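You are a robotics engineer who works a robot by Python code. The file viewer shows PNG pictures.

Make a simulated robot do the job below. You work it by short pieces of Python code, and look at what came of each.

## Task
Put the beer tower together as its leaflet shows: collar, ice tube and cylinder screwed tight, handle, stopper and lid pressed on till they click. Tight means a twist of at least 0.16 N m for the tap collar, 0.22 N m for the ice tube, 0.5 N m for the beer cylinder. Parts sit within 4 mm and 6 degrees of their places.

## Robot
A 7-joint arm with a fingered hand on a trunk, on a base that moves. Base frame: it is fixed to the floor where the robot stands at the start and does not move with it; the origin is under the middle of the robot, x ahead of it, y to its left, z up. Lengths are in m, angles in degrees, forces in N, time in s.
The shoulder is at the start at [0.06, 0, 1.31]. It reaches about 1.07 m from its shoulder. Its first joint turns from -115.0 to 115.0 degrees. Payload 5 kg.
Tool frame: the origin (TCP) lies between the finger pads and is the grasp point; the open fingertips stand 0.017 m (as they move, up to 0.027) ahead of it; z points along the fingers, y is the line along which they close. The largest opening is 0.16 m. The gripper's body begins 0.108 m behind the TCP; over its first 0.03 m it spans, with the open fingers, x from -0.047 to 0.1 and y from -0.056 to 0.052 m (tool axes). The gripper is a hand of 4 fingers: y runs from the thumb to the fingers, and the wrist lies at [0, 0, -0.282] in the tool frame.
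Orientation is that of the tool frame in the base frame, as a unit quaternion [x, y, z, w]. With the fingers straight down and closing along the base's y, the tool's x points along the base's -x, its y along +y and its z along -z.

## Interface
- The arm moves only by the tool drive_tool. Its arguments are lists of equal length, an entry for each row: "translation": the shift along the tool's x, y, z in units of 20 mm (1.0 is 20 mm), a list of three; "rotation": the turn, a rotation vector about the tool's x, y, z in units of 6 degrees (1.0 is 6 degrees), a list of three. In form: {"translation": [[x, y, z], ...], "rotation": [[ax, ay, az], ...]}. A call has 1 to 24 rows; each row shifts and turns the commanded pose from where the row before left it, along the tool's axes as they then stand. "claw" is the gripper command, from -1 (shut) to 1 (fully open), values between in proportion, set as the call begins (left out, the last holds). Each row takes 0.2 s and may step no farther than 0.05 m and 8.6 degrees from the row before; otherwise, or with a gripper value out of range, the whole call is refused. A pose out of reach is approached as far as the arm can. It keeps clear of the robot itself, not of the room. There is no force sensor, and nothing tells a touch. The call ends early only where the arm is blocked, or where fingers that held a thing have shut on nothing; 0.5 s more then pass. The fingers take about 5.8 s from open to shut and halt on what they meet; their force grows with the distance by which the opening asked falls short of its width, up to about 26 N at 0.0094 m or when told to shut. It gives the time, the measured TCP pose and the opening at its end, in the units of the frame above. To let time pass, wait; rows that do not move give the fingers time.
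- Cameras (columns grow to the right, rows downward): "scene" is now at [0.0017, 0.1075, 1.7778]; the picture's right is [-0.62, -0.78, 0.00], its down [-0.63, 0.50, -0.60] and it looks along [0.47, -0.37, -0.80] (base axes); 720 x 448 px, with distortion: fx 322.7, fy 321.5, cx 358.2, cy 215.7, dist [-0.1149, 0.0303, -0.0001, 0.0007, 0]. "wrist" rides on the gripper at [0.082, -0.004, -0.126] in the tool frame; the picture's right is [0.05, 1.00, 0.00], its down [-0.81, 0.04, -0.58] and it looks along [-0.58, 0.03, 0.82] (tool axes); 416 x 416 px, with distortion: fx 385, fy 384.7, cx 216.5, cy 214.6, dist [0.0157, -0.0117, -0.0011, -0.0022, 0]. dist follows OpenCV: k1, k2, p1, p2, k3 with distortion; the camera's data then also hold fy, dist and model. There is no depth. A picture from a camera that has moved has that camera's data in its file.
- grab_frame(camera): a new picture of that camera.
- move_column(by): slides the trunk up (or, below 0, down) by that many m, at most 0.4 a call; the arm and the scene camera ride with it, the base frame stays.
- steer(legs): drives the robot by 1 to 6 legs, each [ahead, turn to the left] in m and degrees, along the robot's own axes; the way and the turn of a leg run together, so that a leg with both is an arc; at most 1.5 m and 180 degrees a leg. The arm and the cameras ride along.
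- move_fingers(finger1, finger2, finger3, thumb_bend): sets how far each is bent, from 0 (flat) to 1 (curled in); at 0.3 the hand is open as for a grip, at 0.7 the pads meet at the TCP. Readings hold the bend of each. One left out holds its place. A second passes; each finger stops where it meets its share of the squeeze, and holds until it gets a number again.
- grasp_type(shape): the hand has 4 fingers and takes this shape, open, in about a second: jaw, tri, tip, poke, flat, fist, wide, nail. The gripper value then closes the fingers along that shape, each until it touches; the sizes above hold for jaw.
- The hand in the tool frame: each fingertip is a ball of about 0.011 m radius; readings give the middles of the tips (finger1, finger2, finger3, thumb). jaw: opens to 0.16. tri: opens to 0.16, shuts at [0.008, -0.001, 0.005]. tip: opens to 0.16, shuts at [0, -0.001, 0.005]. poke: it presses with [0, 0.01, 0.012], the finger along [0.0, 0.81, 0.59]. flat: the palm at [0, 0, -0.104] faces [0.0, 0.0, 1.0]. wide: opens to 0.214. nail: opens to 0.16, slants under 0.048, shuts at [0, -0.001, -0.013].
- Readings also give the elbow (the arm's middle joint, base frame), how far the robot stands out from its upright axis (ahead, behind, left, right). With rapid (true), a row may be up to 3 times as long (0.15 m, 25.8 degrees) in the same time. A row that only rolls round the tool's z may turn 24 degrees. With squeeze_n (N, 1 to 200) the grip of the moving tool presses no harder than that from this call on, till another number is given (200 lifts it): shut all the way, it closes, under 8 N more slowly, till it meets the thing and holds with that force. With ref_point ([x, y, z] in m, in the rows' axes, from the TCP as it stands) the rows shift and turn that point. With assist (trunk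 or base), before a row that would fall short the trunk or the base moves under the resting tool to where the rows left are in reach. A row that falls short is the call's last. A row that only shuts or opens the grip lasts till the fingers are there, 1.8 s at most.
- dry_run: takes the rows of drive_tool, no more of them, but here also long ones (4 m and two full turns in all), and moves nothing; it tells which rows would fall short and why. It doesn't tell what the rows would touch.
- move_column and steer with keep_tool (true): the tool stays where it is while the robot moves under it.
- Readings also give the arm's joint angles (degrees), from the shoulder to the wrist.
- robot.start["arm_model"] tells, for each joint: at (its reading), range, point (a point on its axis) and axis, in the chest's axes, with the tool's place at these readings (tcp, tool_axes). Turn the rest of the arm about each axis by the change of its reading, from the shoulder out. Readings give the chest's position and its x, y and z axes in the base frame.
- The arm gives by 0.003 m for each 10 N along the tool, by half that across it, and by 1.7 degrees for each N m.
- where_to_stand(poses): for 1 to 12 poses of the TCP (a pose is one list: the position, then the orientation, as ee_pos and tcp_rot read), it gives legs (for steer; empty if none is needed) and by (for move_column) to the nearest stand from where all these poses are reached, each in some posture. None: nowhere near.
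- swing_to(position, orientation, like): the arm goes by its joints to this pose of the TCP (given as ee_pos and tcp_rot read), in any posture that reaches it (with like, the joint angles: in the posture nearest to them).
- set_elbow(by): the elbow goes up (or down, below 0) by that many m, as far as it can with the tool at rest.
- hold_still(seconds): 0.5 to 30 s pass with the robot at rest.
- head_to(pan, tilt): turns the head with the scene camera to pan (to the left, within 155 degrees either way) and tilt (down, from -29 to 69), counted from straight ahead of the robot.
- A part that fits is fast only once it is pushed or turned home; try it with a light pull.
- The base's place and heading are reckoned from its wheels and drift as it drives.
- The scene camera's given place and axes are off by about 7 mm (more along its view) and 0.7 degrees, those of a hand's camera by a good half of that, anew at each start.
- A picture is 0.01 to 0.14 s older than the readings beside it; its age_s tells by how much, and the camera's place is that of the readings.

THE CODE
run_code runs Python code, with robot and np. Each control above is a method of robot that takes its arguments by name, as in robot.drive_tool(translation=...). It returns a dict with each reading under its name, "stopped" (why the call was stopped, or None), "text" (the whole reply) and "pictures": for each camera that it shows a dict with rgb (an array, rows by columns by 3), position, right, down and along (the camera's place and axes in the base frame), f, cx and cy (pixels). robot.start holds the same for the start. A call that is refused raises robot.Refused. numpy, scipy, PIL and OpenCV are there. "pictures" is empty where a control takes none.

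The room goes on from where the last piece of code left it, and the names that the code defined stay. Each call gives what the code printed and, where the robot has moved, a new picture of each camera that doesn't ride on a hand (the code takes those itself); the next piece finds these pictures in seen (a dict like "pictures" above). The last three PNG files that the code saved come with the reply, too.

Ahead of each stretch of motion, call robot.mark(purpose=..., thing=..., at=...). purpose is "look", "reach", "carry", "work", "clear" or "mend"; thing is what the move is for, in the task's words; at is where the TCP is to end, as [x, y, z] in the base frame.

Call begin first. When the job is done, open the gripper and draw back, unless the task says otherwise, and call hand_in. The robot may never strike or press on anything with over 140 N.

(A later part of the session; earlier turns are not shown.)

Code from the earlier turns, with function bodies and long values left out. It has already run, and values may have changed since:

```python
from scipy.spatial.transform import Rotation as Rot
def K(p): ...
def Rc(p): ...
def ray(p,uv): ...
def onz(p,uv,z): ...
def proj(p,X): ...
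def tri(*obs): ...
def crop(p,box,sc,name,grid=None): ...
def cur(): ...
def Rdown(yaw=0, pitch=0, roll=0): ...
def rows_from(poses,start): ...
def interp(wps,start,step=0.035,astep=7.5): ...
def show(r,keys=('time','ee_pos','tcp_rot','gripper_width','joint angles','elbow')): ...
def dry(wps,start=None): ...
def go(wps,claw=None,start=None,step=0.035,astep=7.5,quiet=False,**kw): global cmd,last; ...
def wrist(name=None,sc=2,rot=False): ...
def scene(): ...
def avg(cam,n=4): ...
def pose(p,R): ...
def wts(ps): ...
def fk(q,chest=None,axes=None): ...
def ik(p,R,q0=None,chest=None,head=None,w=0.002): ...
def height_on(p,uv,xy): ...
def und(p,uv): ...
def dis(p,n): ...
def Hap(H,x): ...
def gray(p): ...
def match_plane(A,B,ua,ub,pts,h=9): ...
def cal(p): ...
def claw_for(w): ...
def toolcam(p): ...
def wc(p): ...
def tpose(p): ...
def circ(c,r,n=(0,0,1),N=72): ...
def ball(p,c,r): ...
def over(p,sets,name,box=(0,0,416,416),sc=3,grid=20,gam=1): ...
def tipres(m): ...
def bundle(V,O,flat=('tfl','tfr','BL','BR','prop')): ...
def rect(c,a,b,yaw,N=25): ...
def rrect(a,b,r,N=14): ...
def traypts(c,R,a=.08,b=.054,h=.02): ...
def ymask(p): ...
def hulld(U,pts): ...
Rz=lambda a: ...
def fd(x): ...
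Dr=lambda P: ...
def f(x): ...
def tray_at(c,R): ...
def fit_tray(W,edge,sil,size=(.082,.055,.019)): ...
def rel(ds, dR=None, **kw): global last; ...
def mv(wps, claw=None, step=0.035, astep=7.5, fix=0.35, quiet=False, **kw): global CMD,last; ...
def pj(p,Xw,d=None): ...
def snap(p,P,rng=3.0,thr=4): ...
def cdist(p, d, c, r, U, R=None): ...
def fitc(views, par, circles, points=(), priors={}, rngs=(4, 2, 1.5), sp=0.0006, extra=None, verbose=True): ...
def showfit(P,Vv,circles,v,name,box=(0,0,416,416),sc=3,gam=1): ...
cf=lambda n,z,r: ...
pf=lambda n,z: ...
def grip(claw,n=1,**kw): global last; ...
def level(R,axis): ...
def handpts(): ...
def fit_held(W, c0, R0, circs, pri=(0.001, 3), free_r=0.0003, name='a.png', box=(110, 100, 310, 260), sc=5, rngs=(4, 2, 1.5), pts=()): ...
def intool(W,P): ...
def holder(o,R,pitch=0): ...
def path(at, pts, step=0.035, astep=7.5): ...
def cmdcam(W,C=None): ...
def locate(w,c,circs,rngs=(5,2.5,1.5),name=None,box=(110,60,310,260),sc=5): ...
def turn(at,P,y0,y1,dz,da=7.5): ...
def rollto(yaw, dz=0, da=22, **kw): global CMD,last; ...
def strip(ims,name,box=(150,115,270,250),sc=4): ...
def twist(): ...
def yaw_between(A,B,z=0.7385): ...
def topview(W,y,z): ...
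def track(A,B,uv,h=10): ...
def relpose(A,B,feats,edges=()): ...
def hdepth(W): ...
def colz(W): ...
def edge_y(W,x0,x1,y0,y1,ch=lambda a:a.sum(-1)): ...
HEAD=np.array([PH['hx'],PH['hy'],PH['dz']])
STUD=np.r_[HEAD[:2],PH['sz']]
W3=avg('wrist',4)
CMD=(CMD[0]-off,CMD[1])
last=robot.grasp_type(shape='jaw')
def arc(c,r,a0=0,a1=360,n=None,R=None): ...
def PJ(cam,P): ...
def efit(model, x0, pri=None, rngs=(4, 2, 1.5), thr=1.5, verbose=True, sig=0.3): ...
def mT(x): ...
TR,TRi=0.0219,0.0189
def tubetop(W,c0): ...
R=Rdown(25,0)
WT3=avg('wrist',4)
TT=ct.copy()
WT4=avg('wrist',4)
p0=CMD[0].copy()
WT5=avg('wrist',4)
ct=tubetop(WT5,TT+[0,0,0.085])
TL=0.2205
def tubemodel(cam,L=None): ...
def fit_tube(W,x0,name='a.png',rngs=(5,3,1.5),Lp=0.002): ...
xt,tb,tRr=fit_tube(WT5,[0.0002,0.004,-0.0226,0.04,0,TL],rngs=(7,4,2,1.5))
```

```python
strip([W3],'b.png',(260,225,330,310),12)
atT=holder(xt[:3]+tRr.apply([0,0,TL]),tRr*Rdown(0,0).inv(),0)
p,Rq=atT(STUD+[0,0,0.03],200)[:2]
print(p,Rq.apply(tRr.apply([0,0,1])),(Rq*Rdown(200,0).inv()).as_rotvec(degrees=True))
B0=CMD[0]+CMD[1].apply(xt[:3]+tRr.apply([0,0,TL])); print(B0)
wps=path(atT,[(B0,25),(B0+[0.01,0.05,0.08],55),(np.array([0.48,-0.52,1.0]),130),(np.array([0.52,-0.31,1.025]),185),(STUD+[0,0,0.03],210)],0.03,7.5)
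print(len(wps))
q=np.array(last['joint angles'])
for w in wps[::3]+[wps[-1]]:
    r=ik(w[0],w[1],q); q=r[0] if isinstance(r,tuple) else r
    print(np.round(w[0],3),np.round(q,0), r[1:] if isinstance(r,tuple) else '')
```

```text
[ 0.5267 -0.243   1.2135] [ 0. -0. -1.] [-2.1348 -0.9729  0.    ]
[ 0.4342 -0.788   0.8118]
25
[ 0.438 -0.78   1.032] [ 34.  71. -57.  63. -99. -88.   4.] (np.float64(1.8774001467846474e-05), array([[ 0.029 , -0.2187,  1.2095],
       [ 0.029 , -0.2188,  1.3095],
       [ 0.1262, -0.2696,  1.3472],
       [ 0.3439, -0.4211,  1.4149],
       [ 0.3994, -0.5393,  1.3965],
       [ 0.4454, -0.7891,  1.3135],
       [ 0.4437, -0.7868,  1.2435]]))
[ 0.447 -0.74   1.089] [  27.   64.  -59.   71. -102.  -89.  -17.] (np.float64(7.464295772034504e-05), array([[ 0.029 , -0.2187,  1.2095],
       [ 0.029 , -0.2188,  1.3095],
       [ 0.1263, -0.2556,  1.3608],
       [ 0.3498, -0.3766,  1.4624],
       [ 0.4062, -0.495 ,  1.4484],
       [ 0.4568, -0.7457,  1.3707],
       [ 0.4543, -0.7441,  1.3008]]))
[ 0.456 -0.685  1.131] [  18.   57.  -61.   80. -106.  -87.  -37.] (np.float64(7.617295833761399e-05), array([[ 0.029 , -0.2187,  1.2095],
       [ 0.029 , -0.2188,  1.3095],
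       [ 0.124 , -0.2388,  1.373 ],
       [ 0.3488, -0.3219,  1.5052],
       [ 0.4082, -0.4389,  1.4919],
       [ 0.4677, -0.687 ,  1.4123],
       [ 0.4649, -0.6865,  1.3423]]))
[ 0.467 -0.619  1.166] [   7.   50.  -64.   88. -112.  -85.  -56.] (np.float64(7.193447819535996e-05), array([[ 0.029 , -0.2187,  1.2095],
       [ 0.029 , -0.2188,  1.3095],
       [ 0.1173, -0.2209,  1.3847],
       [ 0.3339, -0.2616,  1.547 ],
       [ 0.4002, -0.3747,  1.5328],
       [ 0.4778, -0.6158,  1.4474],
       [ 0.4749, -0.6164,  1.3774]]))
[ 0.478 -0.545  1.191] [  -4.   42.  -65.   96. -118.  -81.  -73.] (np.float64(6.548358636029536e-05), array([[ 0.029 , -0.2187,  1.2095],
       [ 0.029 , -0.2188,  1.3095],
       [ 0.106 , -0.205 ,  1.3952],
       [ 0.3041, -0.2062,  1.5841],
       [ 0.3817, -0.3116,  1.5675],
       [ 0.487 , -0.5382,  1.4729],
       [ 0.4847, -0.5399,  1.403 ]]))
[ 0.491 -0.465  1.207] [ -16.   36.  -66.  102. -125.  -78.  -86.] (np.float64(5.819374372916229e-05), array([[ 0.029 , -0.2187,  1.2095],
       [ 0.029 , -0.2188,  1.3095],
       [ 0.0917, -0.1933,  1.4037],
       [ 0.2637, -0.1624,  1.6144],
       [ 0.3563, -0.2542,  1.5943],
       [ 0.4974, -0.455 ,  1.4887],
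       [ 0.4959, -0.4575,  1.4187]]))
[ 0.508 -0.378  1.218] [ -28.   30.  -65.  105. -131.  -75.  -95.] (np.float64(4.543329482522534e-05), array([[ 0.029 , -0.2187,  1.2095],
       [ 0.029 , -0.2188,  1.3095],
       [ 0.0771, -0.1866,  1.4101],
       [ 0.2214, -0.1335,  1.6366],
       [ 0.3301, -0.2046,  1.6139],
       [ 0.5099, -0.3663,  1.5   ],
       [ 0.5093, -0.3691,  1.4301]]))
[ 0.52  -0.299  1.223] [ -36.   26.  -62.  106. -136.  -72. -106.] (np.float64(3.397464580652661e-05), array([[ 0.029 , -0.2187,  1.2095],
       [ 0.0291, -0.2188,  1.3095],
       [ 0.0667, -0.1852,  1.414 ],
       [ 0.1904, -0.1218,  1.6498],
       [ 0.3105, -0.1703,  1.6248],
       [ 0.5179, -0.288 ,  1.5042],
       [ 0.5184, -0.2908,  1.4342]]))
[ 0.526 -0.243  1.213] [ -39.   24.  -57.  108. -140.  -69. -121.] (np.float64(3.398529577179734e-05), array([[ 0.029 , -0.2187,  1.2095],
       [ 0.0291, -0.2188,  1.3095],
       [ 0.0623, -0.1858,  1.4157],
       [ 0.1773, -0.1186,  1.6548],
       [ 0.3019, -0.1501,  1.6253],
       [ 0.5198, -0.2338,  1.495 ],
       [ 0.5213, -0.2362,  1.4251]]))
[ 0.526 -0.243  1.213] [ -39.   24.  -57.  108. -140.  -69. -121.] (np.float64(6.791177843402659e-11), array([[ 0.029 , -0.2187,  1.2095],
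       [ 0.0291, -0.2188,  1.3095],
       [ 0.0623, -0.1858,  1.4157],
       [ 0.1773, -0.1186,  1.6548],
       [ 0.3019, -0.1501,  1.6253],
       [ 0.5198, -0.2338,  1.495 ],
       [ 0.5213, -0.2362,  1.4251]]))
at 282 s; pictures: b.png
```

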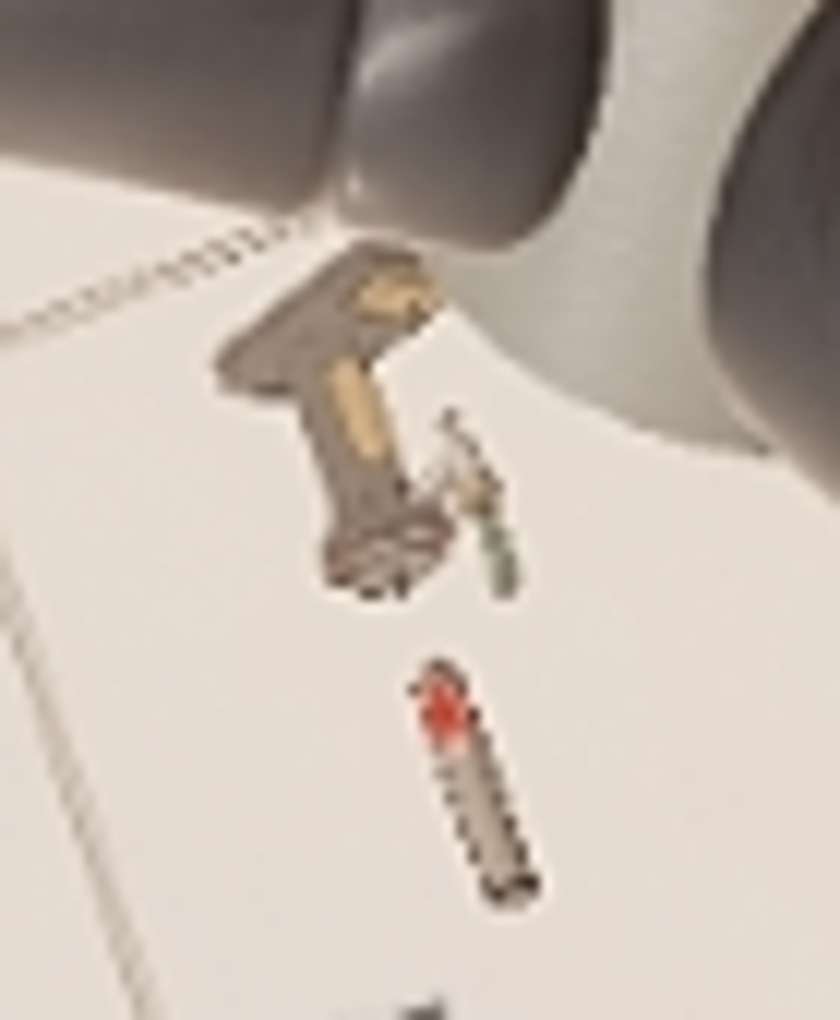

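```python
z0=last['chest position'][2]
last=robot.move_column(by=0.07)
dz=last['chest position'][2]-z0; print(dz,last['ee_pos'],last['stopped'])
CMD=(CMD[0]+[0,0,dz],CMD[1])
B0=CMD[0]+CMD[1].apply(xt[:3]+tRr.apply([0,0,TL])); print(B0)
wps=path(atT,[(B0,25),(B0+[0.005,0.03,0.04],55),(np.array([0.48,-0.52,1.0]),140),(np.array([0.52,-0.31,1.03]),205),(STUD+[0,0,0.03],240)],0.03,8)
mv(wps,astep=8.4)
WT6=avg('wrist',4)
xt6,tb,tRr6=fit_tube(WT6,xt,name=None,Lp=0.01)
crop(WT6,(90,0,330,300),3.4,'a.png',20)
print(last["joints allow a turn about the tool's z of"], last['fingertips'])
```

```text
0.06940000000000013 [0.432, -0.7838, 1.0795] None
[ 0.4342 -0.788   0.8812]
t 289.6 p [ 0.528  -0.2446  1.2141] err [ 2.7 -0.1  0.6] [0.11 0.01 0.  ] w 0.0216 q [-38.1, 31.9, -58.0, 112.0, -129.8, -61.3, -164.2] elbow [0.2137, -0.089, 1.6991]
top [  0.66   3.9  -22.5 ] tilt [ 2.16 -1.04] L 0.2087 bot [ -3.13  -3.98 186.06]
[340.0, -20.0] [[0.0305, 0.0053, 0.0052], [-0.0002, 0.0316, 0.0066], [-0.0294, 0.0006, 0.004], [-0.0001, -0.0282, 0.0022]]
at 290 s; pictures: scene, a.png
```

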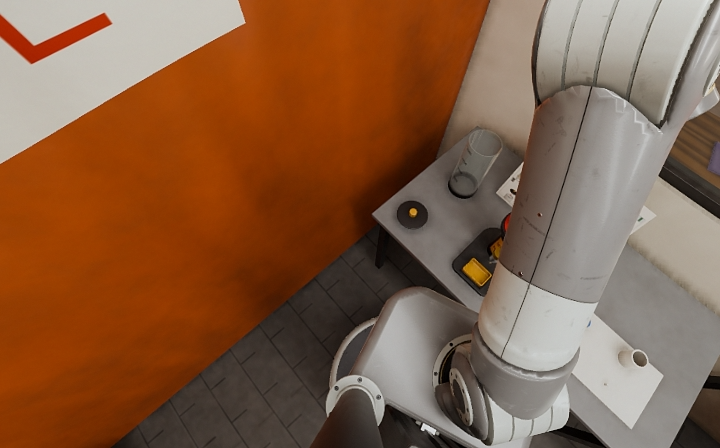

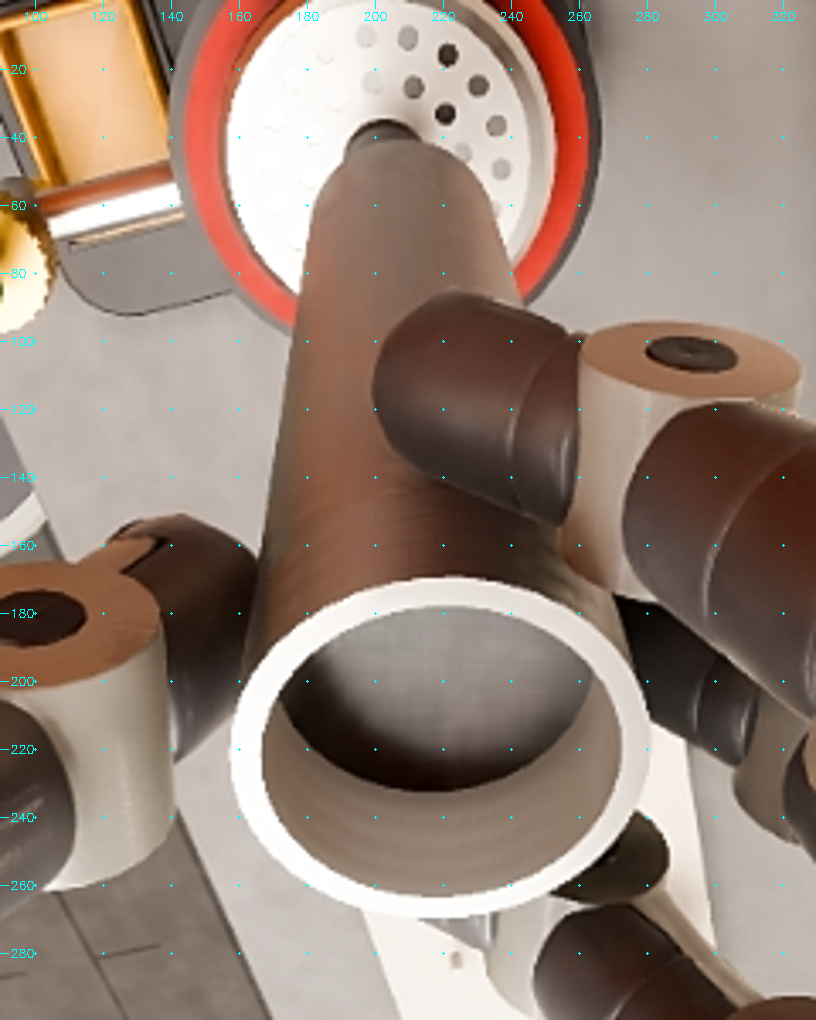

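```python
def lin(W):
    W2=dict(W); W2['rgb']=255*(np.clip(W['rgb'].astype(float),0,255)/255)**2.2; return W2
def withrgb(cam,rgb):
    c=dict(cam); c['rgb']=rgb; return c
def sil(cam,top,Rr,r,s0,s1,side,n=25):
    ax=Rr.apply([0,0,1]); d=np.asarray(cam['position'])-top; d=d-ax*(d@ax); D=np.linalg.norm(d); e=d/D; f=np.cross(ax,e)
    a=np.arccos(r/D); o=r*(np.cos(a)*e+side*np.sin(a)*f)
    return top+o+np.linspace(s0,s1,n)[:,None]*ax
for W_,x0_,nm in ((WT5,xt,'a.png'),(WT6,xt6,'b.png')):
  for linear in (0,1):
    cam0=toolcam(W_); cam=lin(cam0) if linear else cam0
    def m(x):
        top=x[:3]; Rr=Rot.from_rotvec([x[3],x[4],0]); bot=top+Rr.apply([0,0,x[5]])
        return [(cam,arc(top,TR+x[6],R=Rr)),(cam,arc(top,TRi-x[6],R=Rr)),(cam,arc(bot,TR,-68,68,R=Rr,n=40)),
                (cam,sil(cam,top,Rr,TR,0.045,0.19,-1)),(cam,sil(cam,top,Rr,TR,0.15,0.195,1,10))]
    x=efit(m,[*x0_,0],pri=[.01,.01,.01,.1,.1,.05,.001],verbose=False)
    Rr=Rot.from_rotvec([x[3],x[4],0]); bot=x[:3]+Rr.apply([0,0,x[5]])
    print(linear,'top',np.round(x[:3]*1e3,2),'tilt',np.round(np.degrees(x[3:5]),2),'L',round(x[5],4),'bot',np.round(bot*1e3,2),x[6])
  over(cam0,[p for c_,p in m(x)],nm,(150,10,270,130),8)
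def headfit(W,arcs,name=None,box=(120,0,290,130),sc=7,zp=0.0005,c0=None):
    cam0=cmdcam(W); cam=lin(cam0); H=HEAD if c0 is None else c0
    d=np.asarray(cam['position'])-H; az=np.degrees(np.arctan2(d[1],d[0]))
    m=lambda x:[(cam,arc(x+[0,0,dh],r,az+a0,az+a1,n=max(8,int(abs(a1-a0)/3)))) for dh,r,a0,a1 in arcs]
    x=efit(m,H,pri=[.01,.01,zp],rngs=(4,2.5,1.5),verbose=False,thr=0.8)
    if name: over(cam0,[p for c_,p in m(x)],name,box,sc)
    print('head off mm',np.round((x-HEAD)*1e3,2))
    return x-HEAD
HA=[(-.0123,.0563,40,140),(-.0123,.0563,-140,-40),(-.0163,.0613,45,120),(-.0163,.0613,-120,-60)]
off=headfit(WT6,HA,'c.png')
```

```text
0 top [  0.45   3.96 -22.6 ] tilt [ 2.32 -0.21] L 0.2038 bot [ -0.31  -4.28 181.02] 2.0811224057984983e-05
1 top [  0.43   3.95 -22.56] tilt [ 2.32 -0.22] L 0.2038 bot [ -0.36  -4.3  181.04] 2.0266823296926776e-05
0 top [  0.7    3.89 -22.57] tilt [ 2.14 -0.92] L 0.2054 bot [ -2.59  -3.77 182.68] 9.677009350278989e-05
1 top [  0.72   3.88 -22.6 ] tilt [ 2.14 -0.87] L 0.2043 bot [ -2.37  -3.76 181.53] 6.633079949279122e-05
head off mm [-1.39  0.12  1.86]
at 290 s; pictures: a.png, b.png, c.png
```

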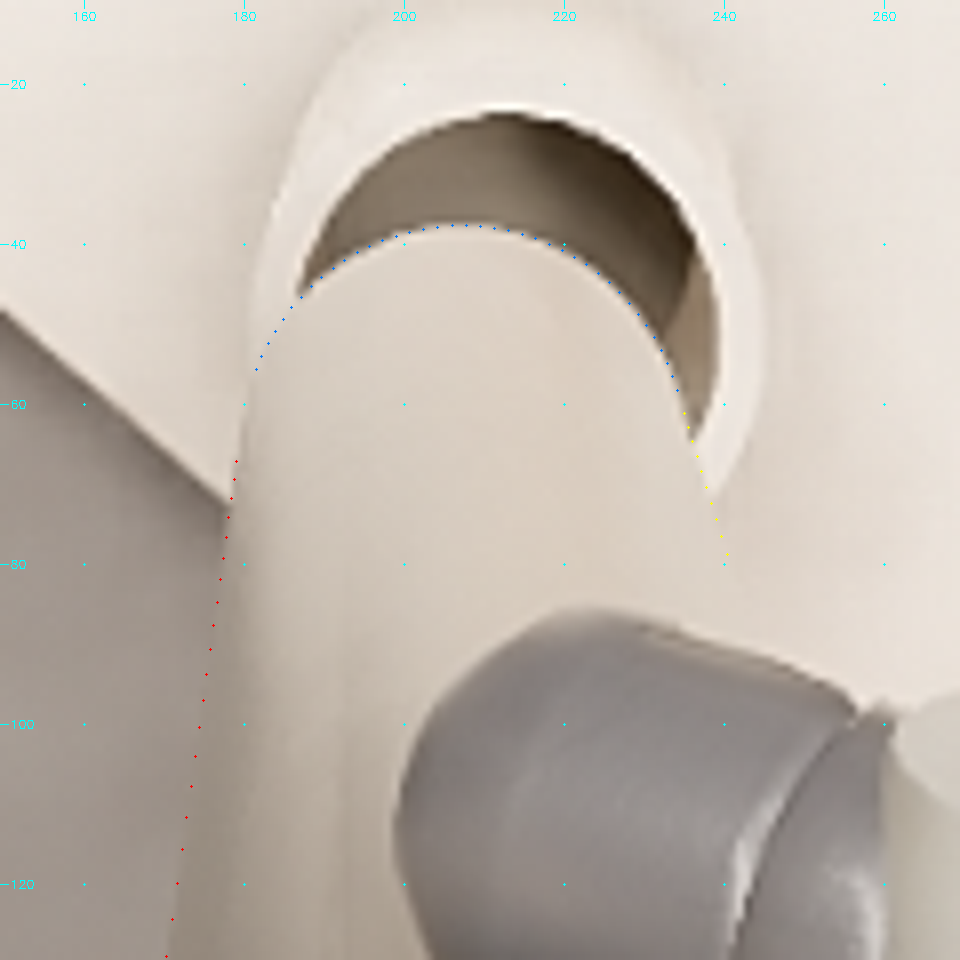

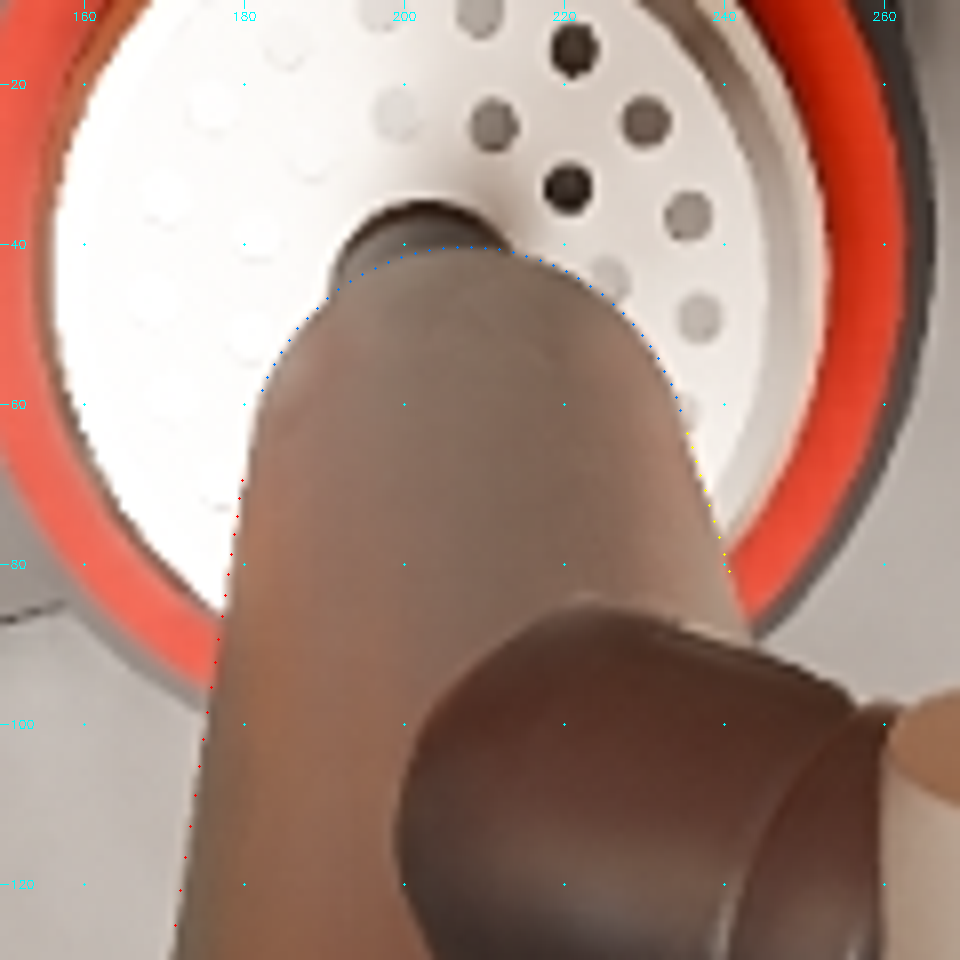

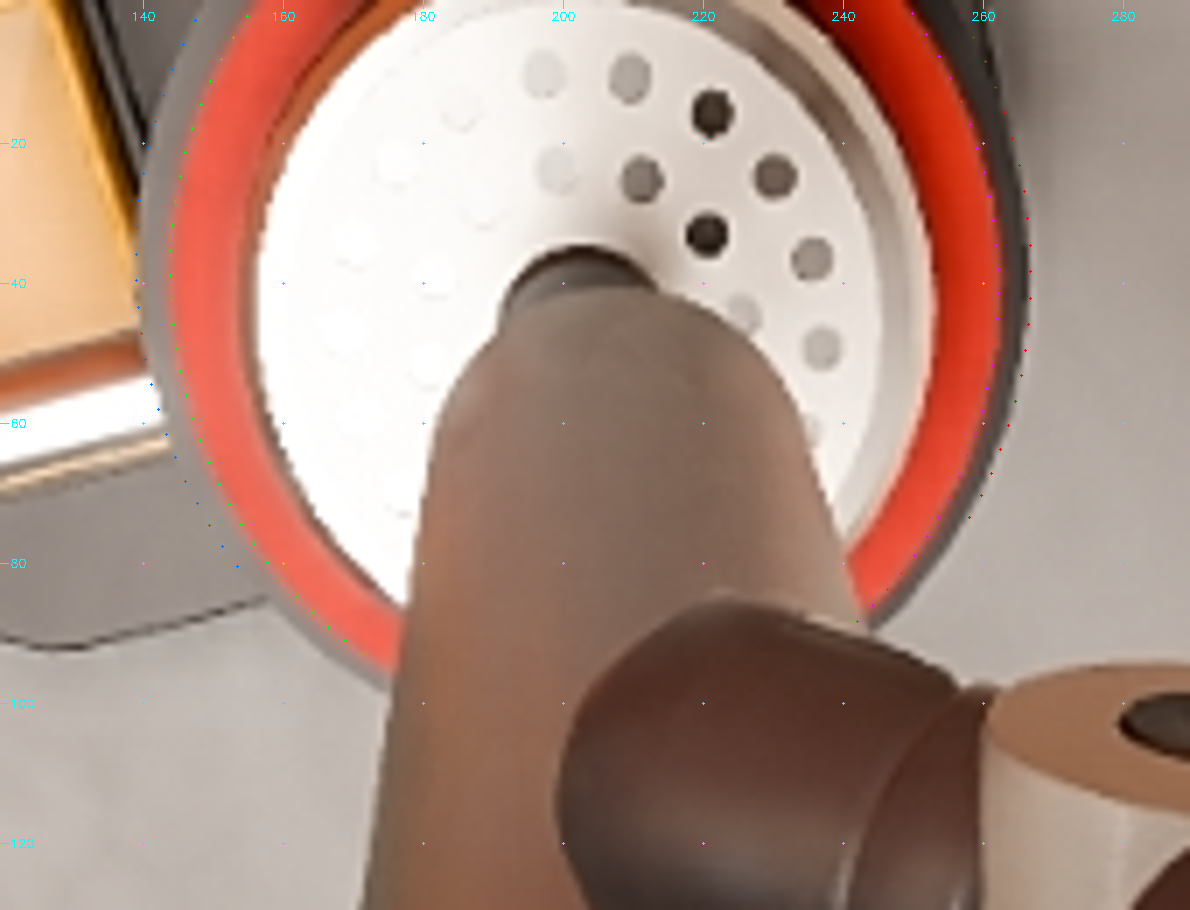

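```python
def fit_tube(W,x0,name=None,rngs=(5,3,1.5)):
    cam0=toolcam(W); cam=lin(cam0)
    def m(x):
        top=x[:3]; Rr=Rot.from_rotvec([x[3],x[4],0]); bot=top+Rr.apply([0,0,0.204])
        return [(cam,arc(top,TR+x[5],R=Rr)),(cam,arc(top,TRi-x[5],R=Rr)),(cam,arc(bot,TR+x[6],-75,75,R=Rr,n=50)),
                (cam,sil(cam,top,Rr,TR+x[6],0.15,0.195,-1,10)),(cam,sil(cam,top,Rr,TR+x[6],0.15,0.195,1,10))]
    x=efit(m,[*x0[:5],0,0],pri=[.01,.01,.01,.1,.1,.001,.0003],verbose=False,rngs=rngs,thr=0.8)
    Rr=Rot.from_rotvec([x[3],x[4],0]); bot=x[:3]+Rr.apply([0,0,TL])
    print('tube top',np.round(x[:3]*1e3,2),'tilt',np.round(np.degrees(x[3:5]),2),'bot',np.round(bot*1e3,2),np.round(x[5:]*1e3,2))
    if name: over(cam0,[p for c_,p in m(x)],name,(110,0,320,290),3.5)
    return x,bot,Rr
xt,tb,tRr=fit_tube(WT6,x)
off=headfit(WT6,HA,zp=0.00005)
CMD=(CMD[0]-off,CMD[1])
atT=holder(tb,tRr*Rdown(0,0).inv(),0)
mv([atT(STUD+[0,0,0.004],240)],step=0.008,fix=0)
WT7=avg('wrist',4)
xt,tb,tRr=fit_tube(WT7,xt,'a.png')
off=headfit(WT7,HA,'b.png',zp=0.0005); off=headfit(WT7,HA,zp=0.00002)
print('tube bottom rel head',np.round((CMD[0]+CMD[1].apply(tb)-HEAD-off)*1e3,2))
```

```text
tube top [  0.73   3.88 -22.61] tilt [ 2.14 -0.83] bot [ -2.46  -4.34 197.71] [ 0.07 -0.07]
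head off mm [-1.5  -0.09  0.57]
t 290.7 p [ 0.5239 -0.2453  1.1881] err [-1.4 -0.8  0.6] [-0.28 -0.08 -0.1 ] w 0.0219 q [-36.3, 33.4, -55.6, 114.0, -128.0, -57.2, -167.8] elbow [0.2205, -0.0849, 1.6892]
tube top [  0.78   3.76 -22.82] tilt [ 1.74 -0.85] bot [ -2.49  -2.95 197.55] [ 0.07 -0.16]
head off mm [0.64 1.35 2.27]
head off mm [0.62 1.19 0.02]
tube bottom rel head [ 0.57 -1.91 28.82]
at 291 s; pictures: scene, a.png, b.png
```

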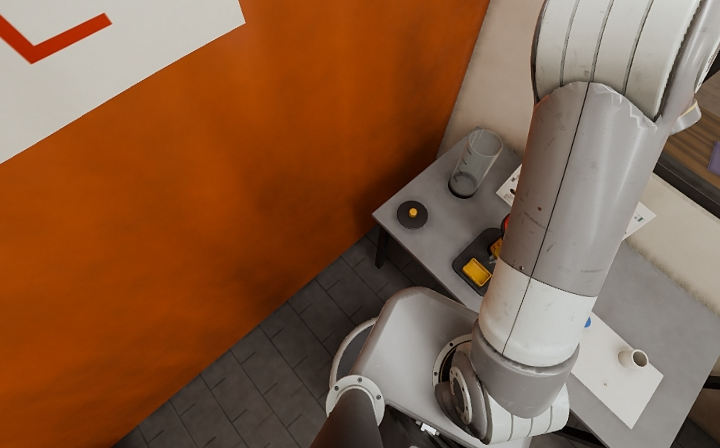

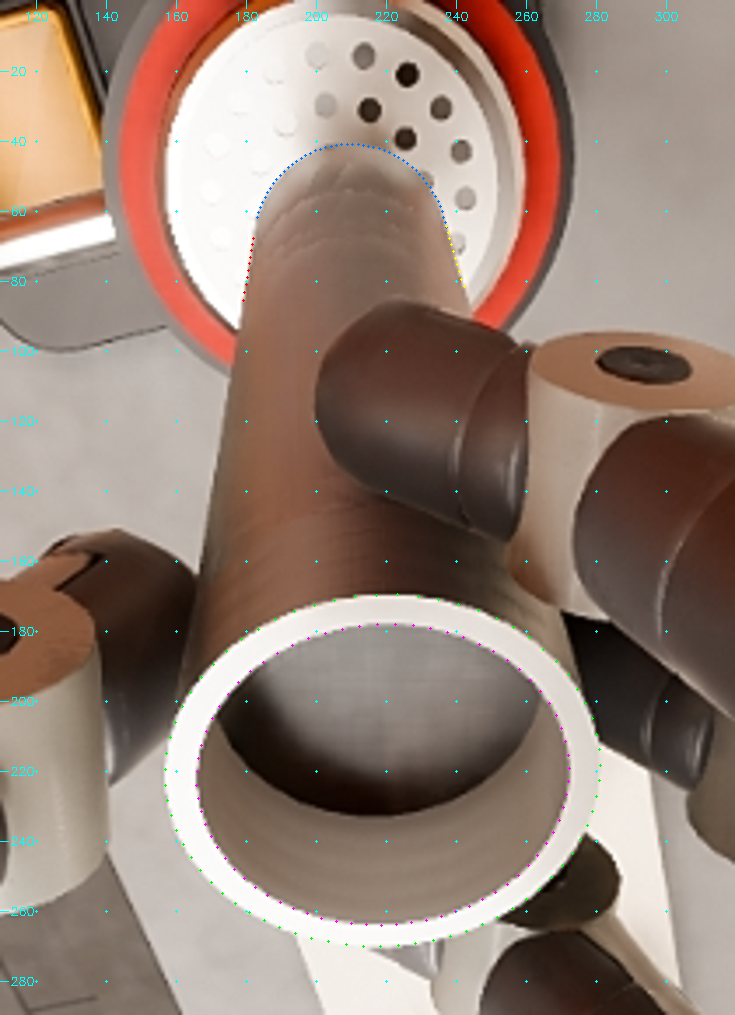

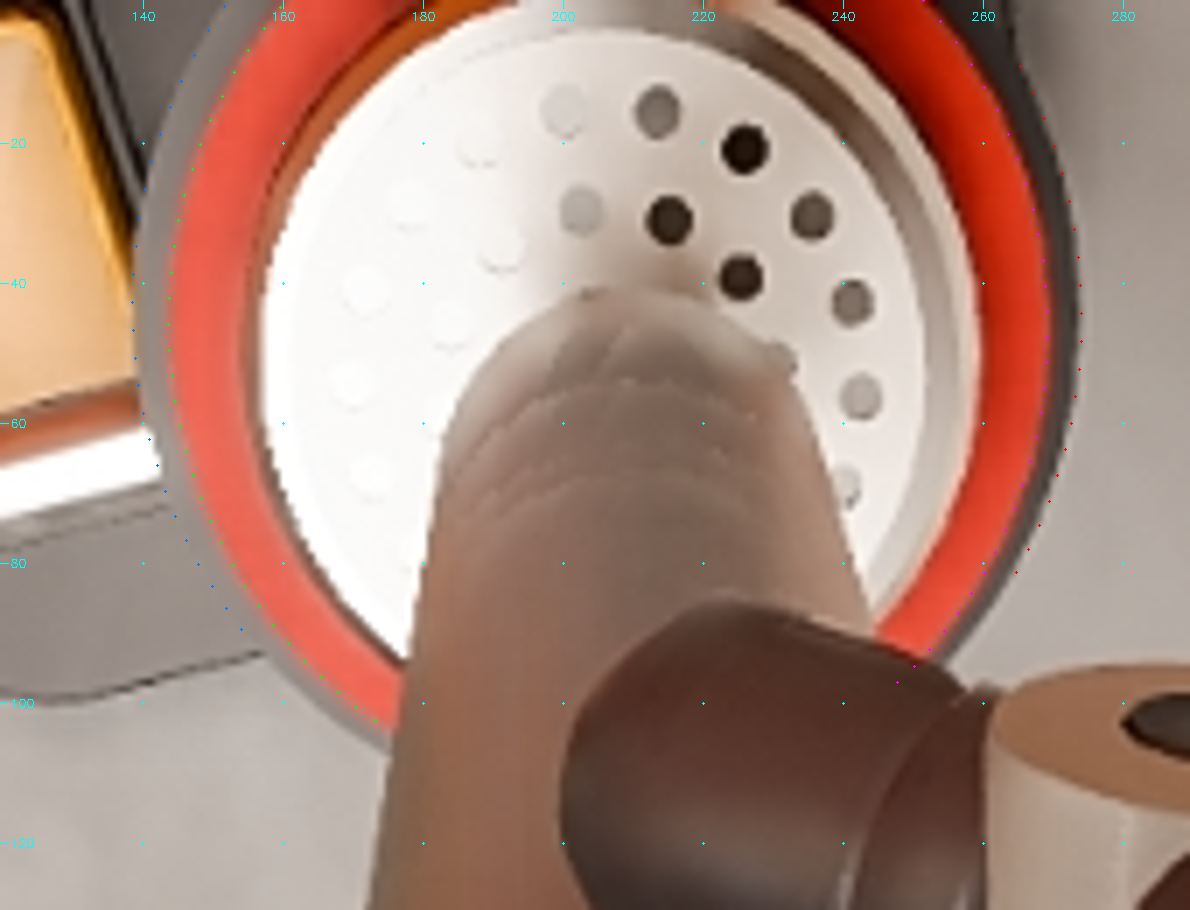

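```python
def tubecheck(name=None):
    global xt,tb,tRr,off,WTn
    WTn=avg('wrist',4)
    xt,tb,tRr=fit_tube(WTn,xt,name)
    off=headfit(WTn,HA,zp=0.002)
    e=CMD[0]+CMD[1].apply(tb)-HEAD-off
    ax=CMD[1].apply(tRr.apply([0,0,-1]))
    print('tube bottom rel head',np.round(e*1e3,2),'axis lean deg',np.round(np.degrees(ax[:2]),2))
    return e
e=tubecheck()
mv([(CMD[0]-[e[0],e[1],0],CMD[1]),(CMD[0]-[e[0],e[1],0.002],CMD[1])],fix=0)
e=tubecheck('a.png')
```

```text
tube top [  0.79   3.76 -22.83] tilt [ 1.74 -0.85] bot [ -2.47  -2.94 197.54] [ 0.07 -0.17]
head off mm [0.65 1.37 2.31]
tube bottom rel head [ 0.55 -2.07 26.53] axis lean deg [-0.33  0.21]
t 291.4 p [ 0.5242 -0.2415  1.1875] err [-0.6  1.   2. ] [-0.22 -0.18 -0.16] w 0.0219 q [-36.5, 33.5, -55.5, 114.1, -128.0, -57.1, -167.5] elbow [0.2221, -0.084, 1.6875]
tube top [  0.66   3.76 -22.79] tilt [ 1.74 -0.71] bot [ -2.09  -2.94 197.59] [ 0.06 -0.03]
head off mm [0.22 0.51 1.31]
tube bottom rel head [ 0.62  1.18 25.5 ] axis lean deg [-0.4  0.1]
at 291 s; pictures: scene, a.png
```

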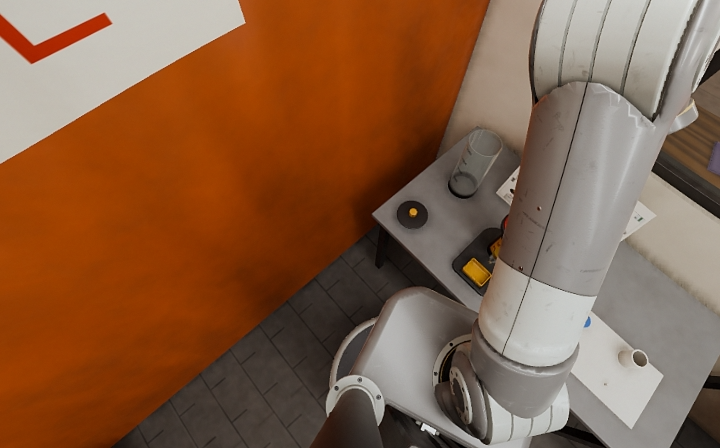

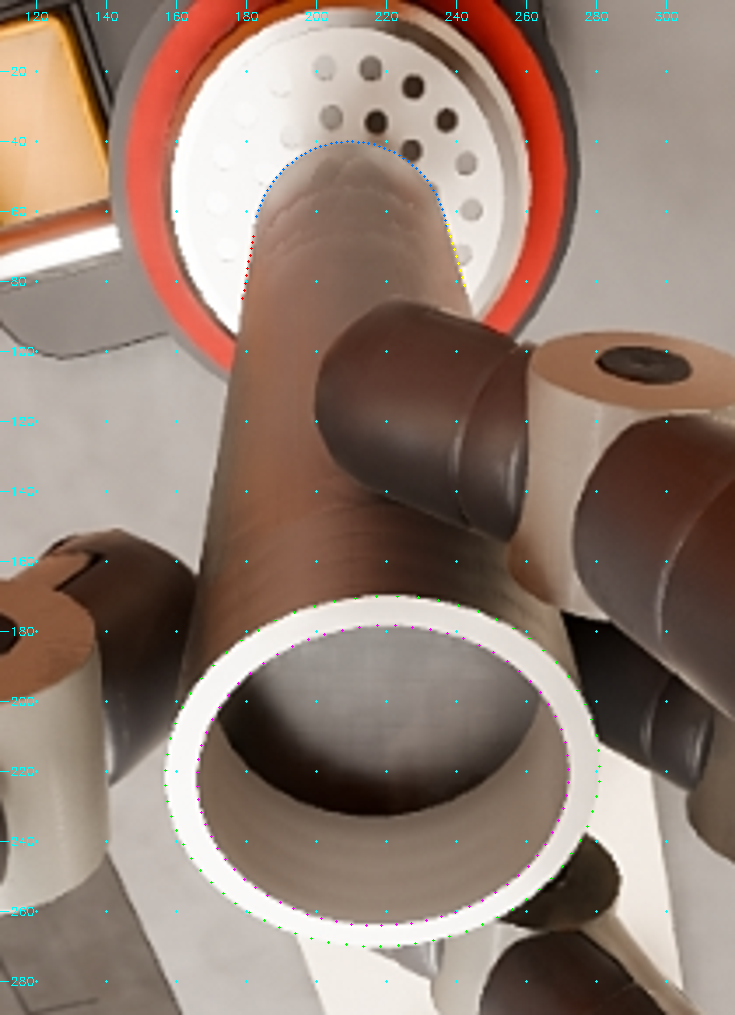

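```python
mv([(CMD[0]-[0.7*e[0],0.7*e[1],0.001],CMD[1]),(CMD[0]-[0.7*e[0],0.7*e[1],0.004],CMD[1])],fix=0,step=0.0016)
Wp=WTn
e=tubecheck()
strip([Wp,WTn],'a.png',(110,0,320,290),3.5)
```

```text
t 292.3 p [ 0.523  -0.2422  1.1825] err [-1.3  1.1  1. ] [-0.22 -0.18 -0.16] w 0.0219 q [-36.2, 33.8, -55.1, 114.2, -127.7, -56.6, -168.1] elbow [0.2255, -0.0879, 1.6877]
tube top [  0.68   3.75 -22.8 ] tilt [ 1.72 -0.72] bot [ -2.08  -2.87 197.58] [ 0.07 -0.1 ]
head off mm [0.2  0.28 1.45]
tube bottom rel head [ 0.27  0.56 21.36] axis lean deg [-0.42  0.11]
Traceback (most recent call last):
  File "code123", line 4, in <module>
    strip([Wp,WTn],'a.png',(110,0,320,290),3.5)
    ~~~~~^^^^^^^^^^^^^^^^^^^^^^^^^^^^^^^^^^^^^^
  File "code64", line 7, in strip
    Image.fromarray(np.concatenate([np.array(Image.fromarray(p['rgb']).crop(box).resize(((box[2]-box[0])*sc,(box[3]-box[1])*sc),Image.BICUBIC)) for p in ims],1)).save(name)
                                             ~~~~~~~~~~~~~~~~~~~~~~~~~~~~~~~~~~~~~~~~~~^^^^^^^^^^^^^^^^^^^^^^^^^^^^^^^^^^^^^^^^^^^^^^^^^^^^^^^
TypeError: 'float' object cannot be interpreted as an integer
at 292 s; pictures: scene
```

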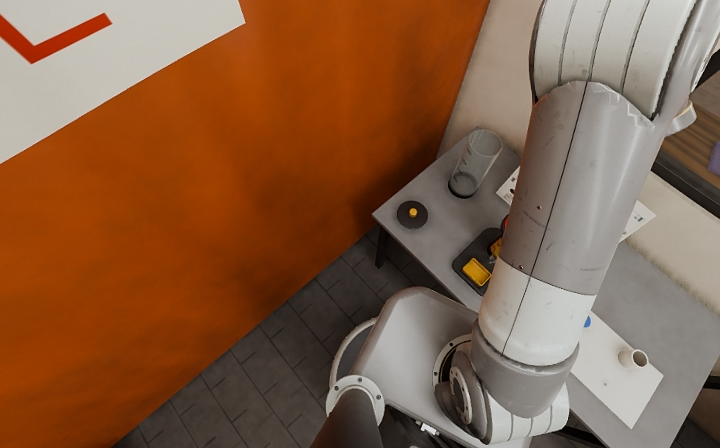

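```python
mv([(CMD[0]-[0.7*e[0],0.7*e[1],0.003],CMD[1])],fix=0,step=0.0016)
Wp=WTn
e=tubecheck()
print(last['fingertips'])
strip([Wp,WTn],'a.png',(110,0,320,290),3)
```

```text
t 293.2 p [ 0.5232 -0.2426  1.1804] err [-0.9  1.1  1.9] [-0.22 -0.18 -0.16] w 0.0219 q [-35.9, 34.0, -54.9, 114.4, -127.5, -56.1, -168.5] elbow [0.2273, -0.0831, 1.6849]
tube top [  0.69   3.74 -22.8 ] tilt [ 1.72 -0.74] bot [ -2.16  -2.86 197.58] [ 0.06 -0.08]
head off mm [0.52 0.36 1.5 ]
tube bottom rel head [-0.28  0.01 18.31] axis lean deg [-0.41  0.13]
[[0.0305, 0.0053, 0.0052], [0.0002, 0.0317, 0.0077], [-0.0301, 0.001, 0.0042], [-0.0001, -0.0282, 0.0022]]
at 293 s; pictures: scene, a.png
```

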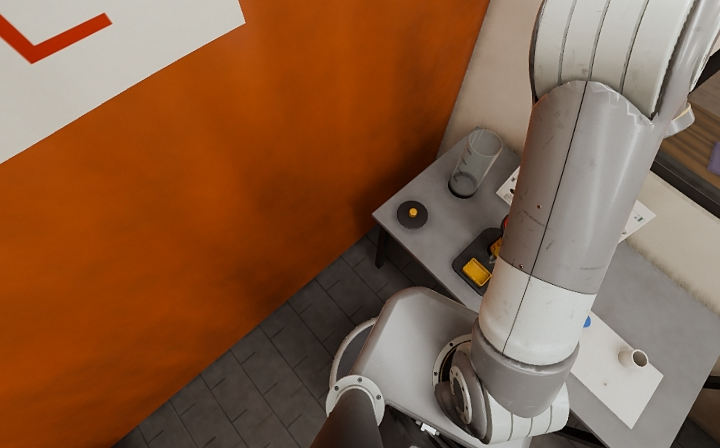

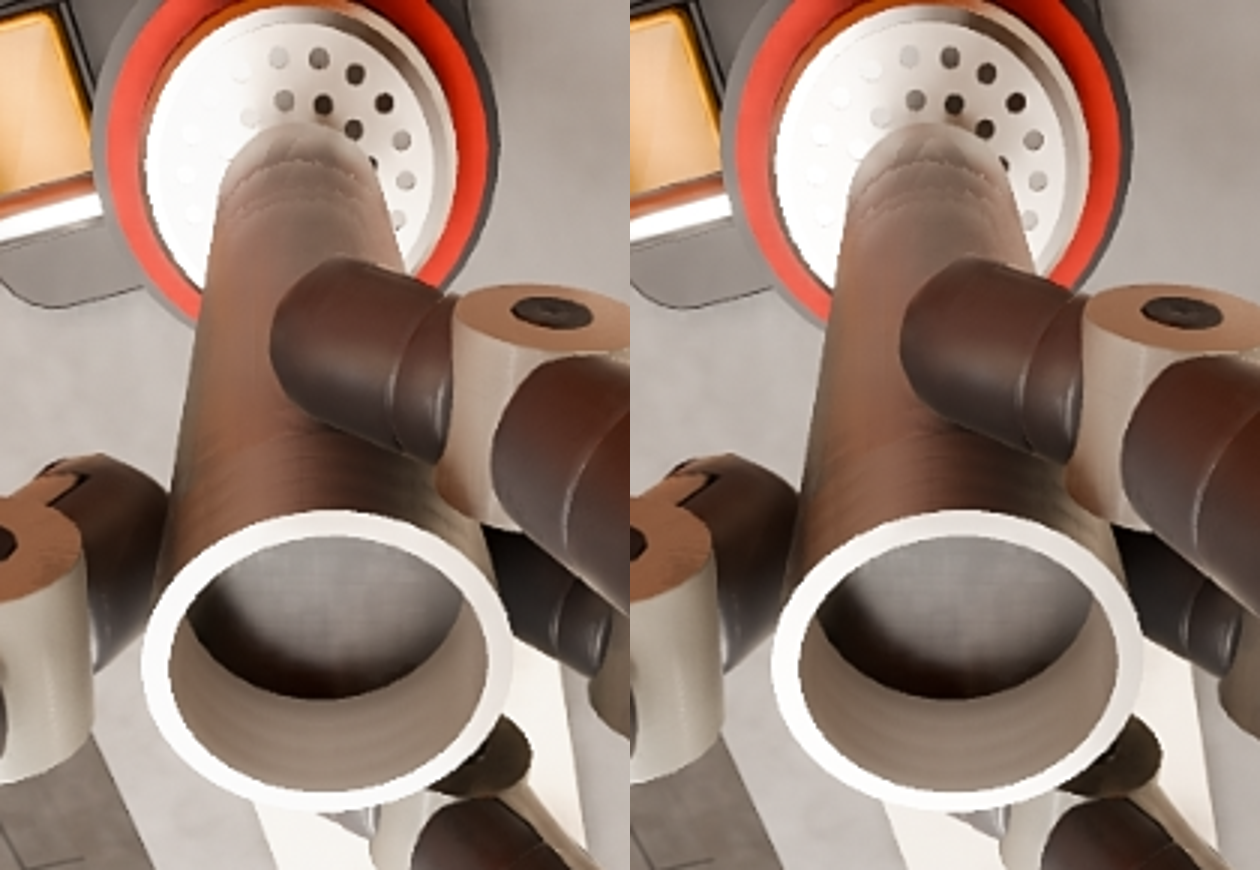

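```python
mv([(CMD[0]-[0,0,0.003],CMD[1])],fix=0,step=0.0016)
Wp=WTn
e=tubecheck()
print(last['fingertips'])
```

```text
t 294.1 p [ 0.5232 -0.2432  1.1755] err [-0.9  0.5  0. ] [-0.26 -0.34 -0.1 ] w 0.0221 q [-35.6, 34.3, -54.5, 114.6, -127.2, -55.7, -169.0] elbow [0.2259, -0.0861, 1.6853]
tube top [  0.82   3.88 -22.81] tilt [ 1.74 -0.91] bot [ -2.69  -2.81 197.56] [ 0.07 -0.1 ]
head off mm [0.53 0.42 1.61]
tube bottom rel head [-0.51 -0.54 15.22] axis lean deg [-0.3   0.27]
[[0.0305, 0.0053, 0.0052], [0.0002, 0.0317, 0.0077], [-0.0301, 0.001, 0.0042], [-0.0001, -0.0282, 0.0022]]
at 294 s; pictures: scene
```

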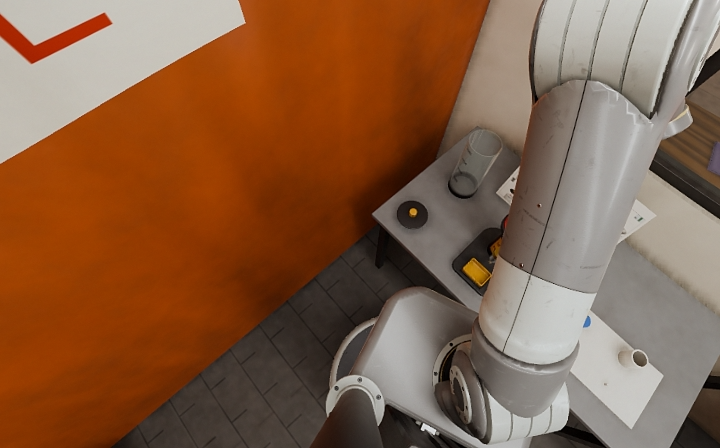

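```python
mv([(CMD[0]-[0.5*e[0],0.5*e[1],0.0025],CMD[1])],fix=0,step=0.0016)
Wp=WTn
e=tubecheck()
print(last['fingertips'])
```

```text
t 294.8 p [ 0.5243 -0.2447  1.1744] err [-0.1 -1.3  1.4] [-0.06 -0.23 -0.25] w 0.0219 q [-35.2, 34.6, -54.2, 114.4, -126.9, -55.6, -169.2] elbow [0.2302, -0.083, 1.6836]
tube top [  0.67   5.34 -22.75] tilt [ 2.46 -0.95] bot [ -2.97  -4.1  197.51] [ 0.06 -0.01]
head off mm [-1.02  1.11  1.34]
tube bottom rel head [ 0.04 -0.55 12.98] axis lean deg [ 0.34 -0.06]
[[0.0298, 0.0052, 0.0057], [-0.0004, 0.0334, 0.0077], [-0.0299, 0.002, 0.0045], [0.0, -0.0267, 0.0036]]
at 295 s; pictures: scene
```

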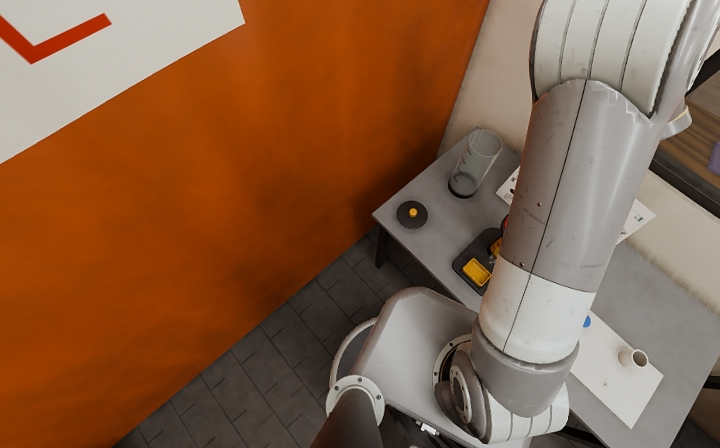

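```python
def spin(centre,ang,dz,da=8.4,**kw):
    n=int(np.ceil(abs(ang)/da)); p0,R0=CMD; c=np.r_[centre[:2],p0[2]]
    wps=[]
    for i in range(1,n+1):
        Q=Rot.from_euler('z',ang*i/n,degrees=True)
        wps.append((c+Q.apply(p0-c)+[0,0,dz*i/n],Q*R0))
    return mv(wps,astep=8.55,fix=0,**kw)
AX=HEAD+[0.0001,0.0005,0]
robot.mark(purpose="work",thing="ice tube",at=[float(v) for v in CMD[0]])
spin(AX,-120,-0.0012)
Wp=WTn
e=tubecheck()
print(last['fingertips'])
strip([Wp,WTn],'a.png',(110,0,320,290),3)
```

```text
t 298.4 p [ 0.5311 -0.2428  1.1751] err [-0.6 -0.   3.3] [ 0.17 -0.11 -0.1 ] w 0.022 q [-42.7, 48.5, -68.3, 109.5, -110.0, -71.7, -51.3] elbow [0.2534, -0.017, 1.6253]
tube top [  0.77   4.96 -23.01] tilt [ 2.07 -0.9 ] bot [ -2.69  -3.   197.31] [ 0.02 -0.12]
head off mm [0.25 0.   0.53]
tube bottom rel head [-0.37  0.62 12.84] axis lean deg [ 0.09 -0.03]
[[0.0298, 0.0052, 0.0057], [-0.0002, 0.0327, 0.0057], [-0.0299, 0.002, 0.0045], [0.0, -0.0267, 0.0036]]
at 298 s; pictures: scene, a.png
```

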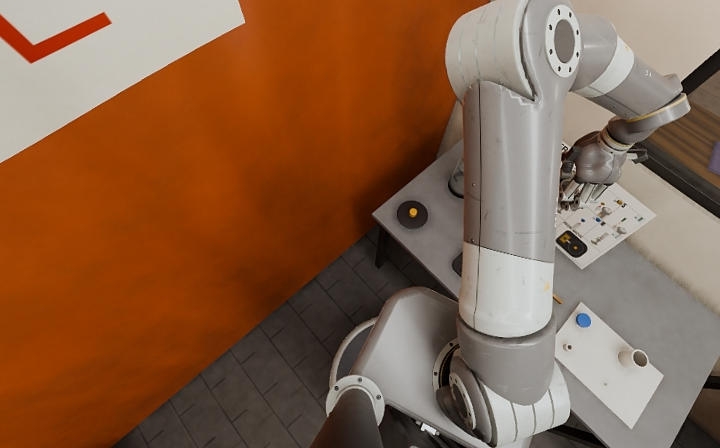

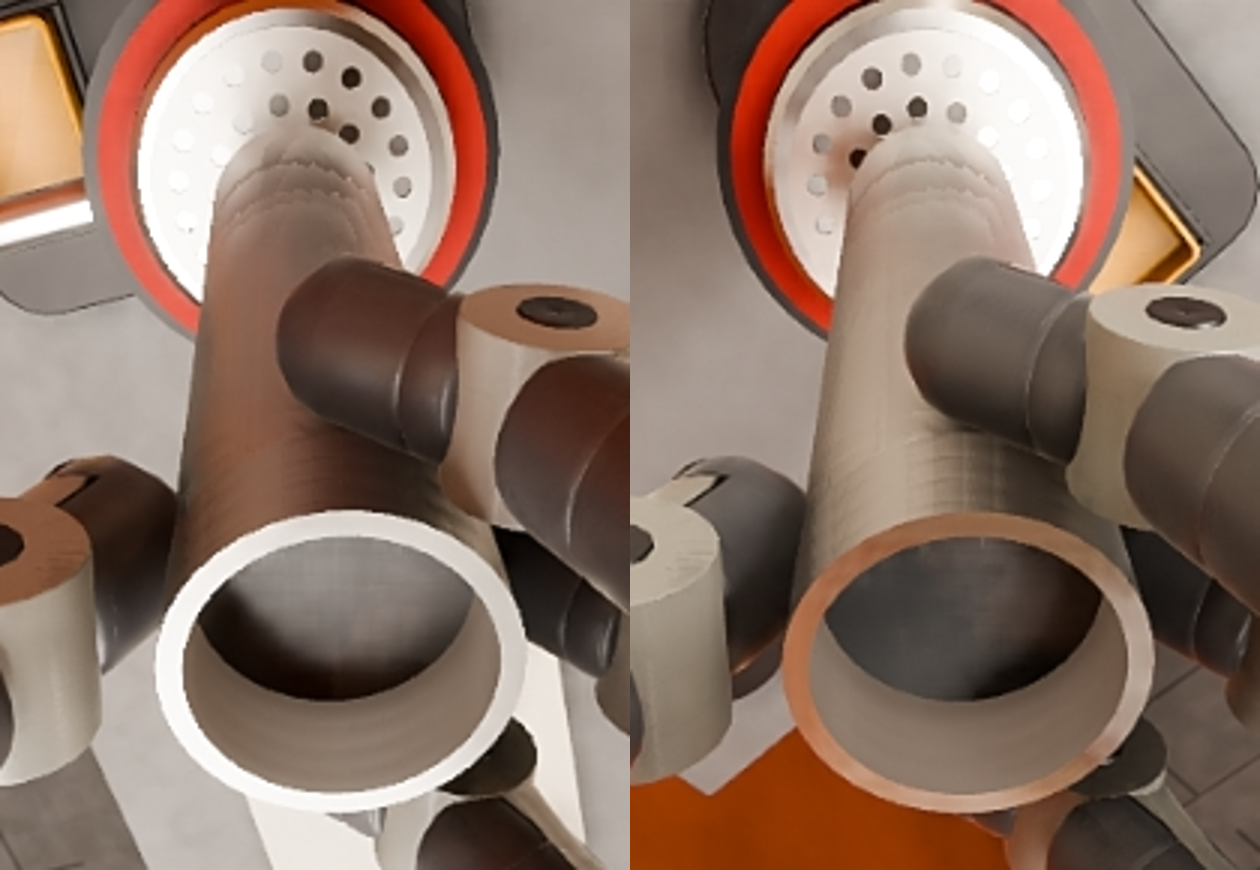

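```python
spin(AX,-200,-0.0007)
Wp=WTn
e=tubecheck()
print(last['fingertips'],last["joints allow a turn about the tool's z of"])
strip([Wp,WTn],'a.png',(110,0,320,290),3)
```

```text
t 303.5 p [ 0.5254 -0.2464  1.1737] err [ 1.2 -0.1  2.6] [-0.31  0.33 -0.1 ] w 0.0207 q [-46.3, 54.8, -77.0, 113.7, -95.4, -78.0, 140.4] elbow [0.256, 0.0124, 1.5951]
tube top [  0.42   5.   -22.63] tilt [ 1.98 -0.77] bot [ -2.53  -2.62 197.72] [0.02 0.02]
head off mm [0.47 1.09 0.25]
tube bottom rel head [ 0.15 -0.55 12.03] axis lean deg [-0.14 -0.09]
[[0.0298, 0.0052, 0.0057], [-0.0002, 0.0327, 0.0057], [-0.0299, 0.002, 0.0045], [0.0, -0.0267, 0.0036]] [30.0, -340.0]
at 303 s; pictures: scene, a.png
```

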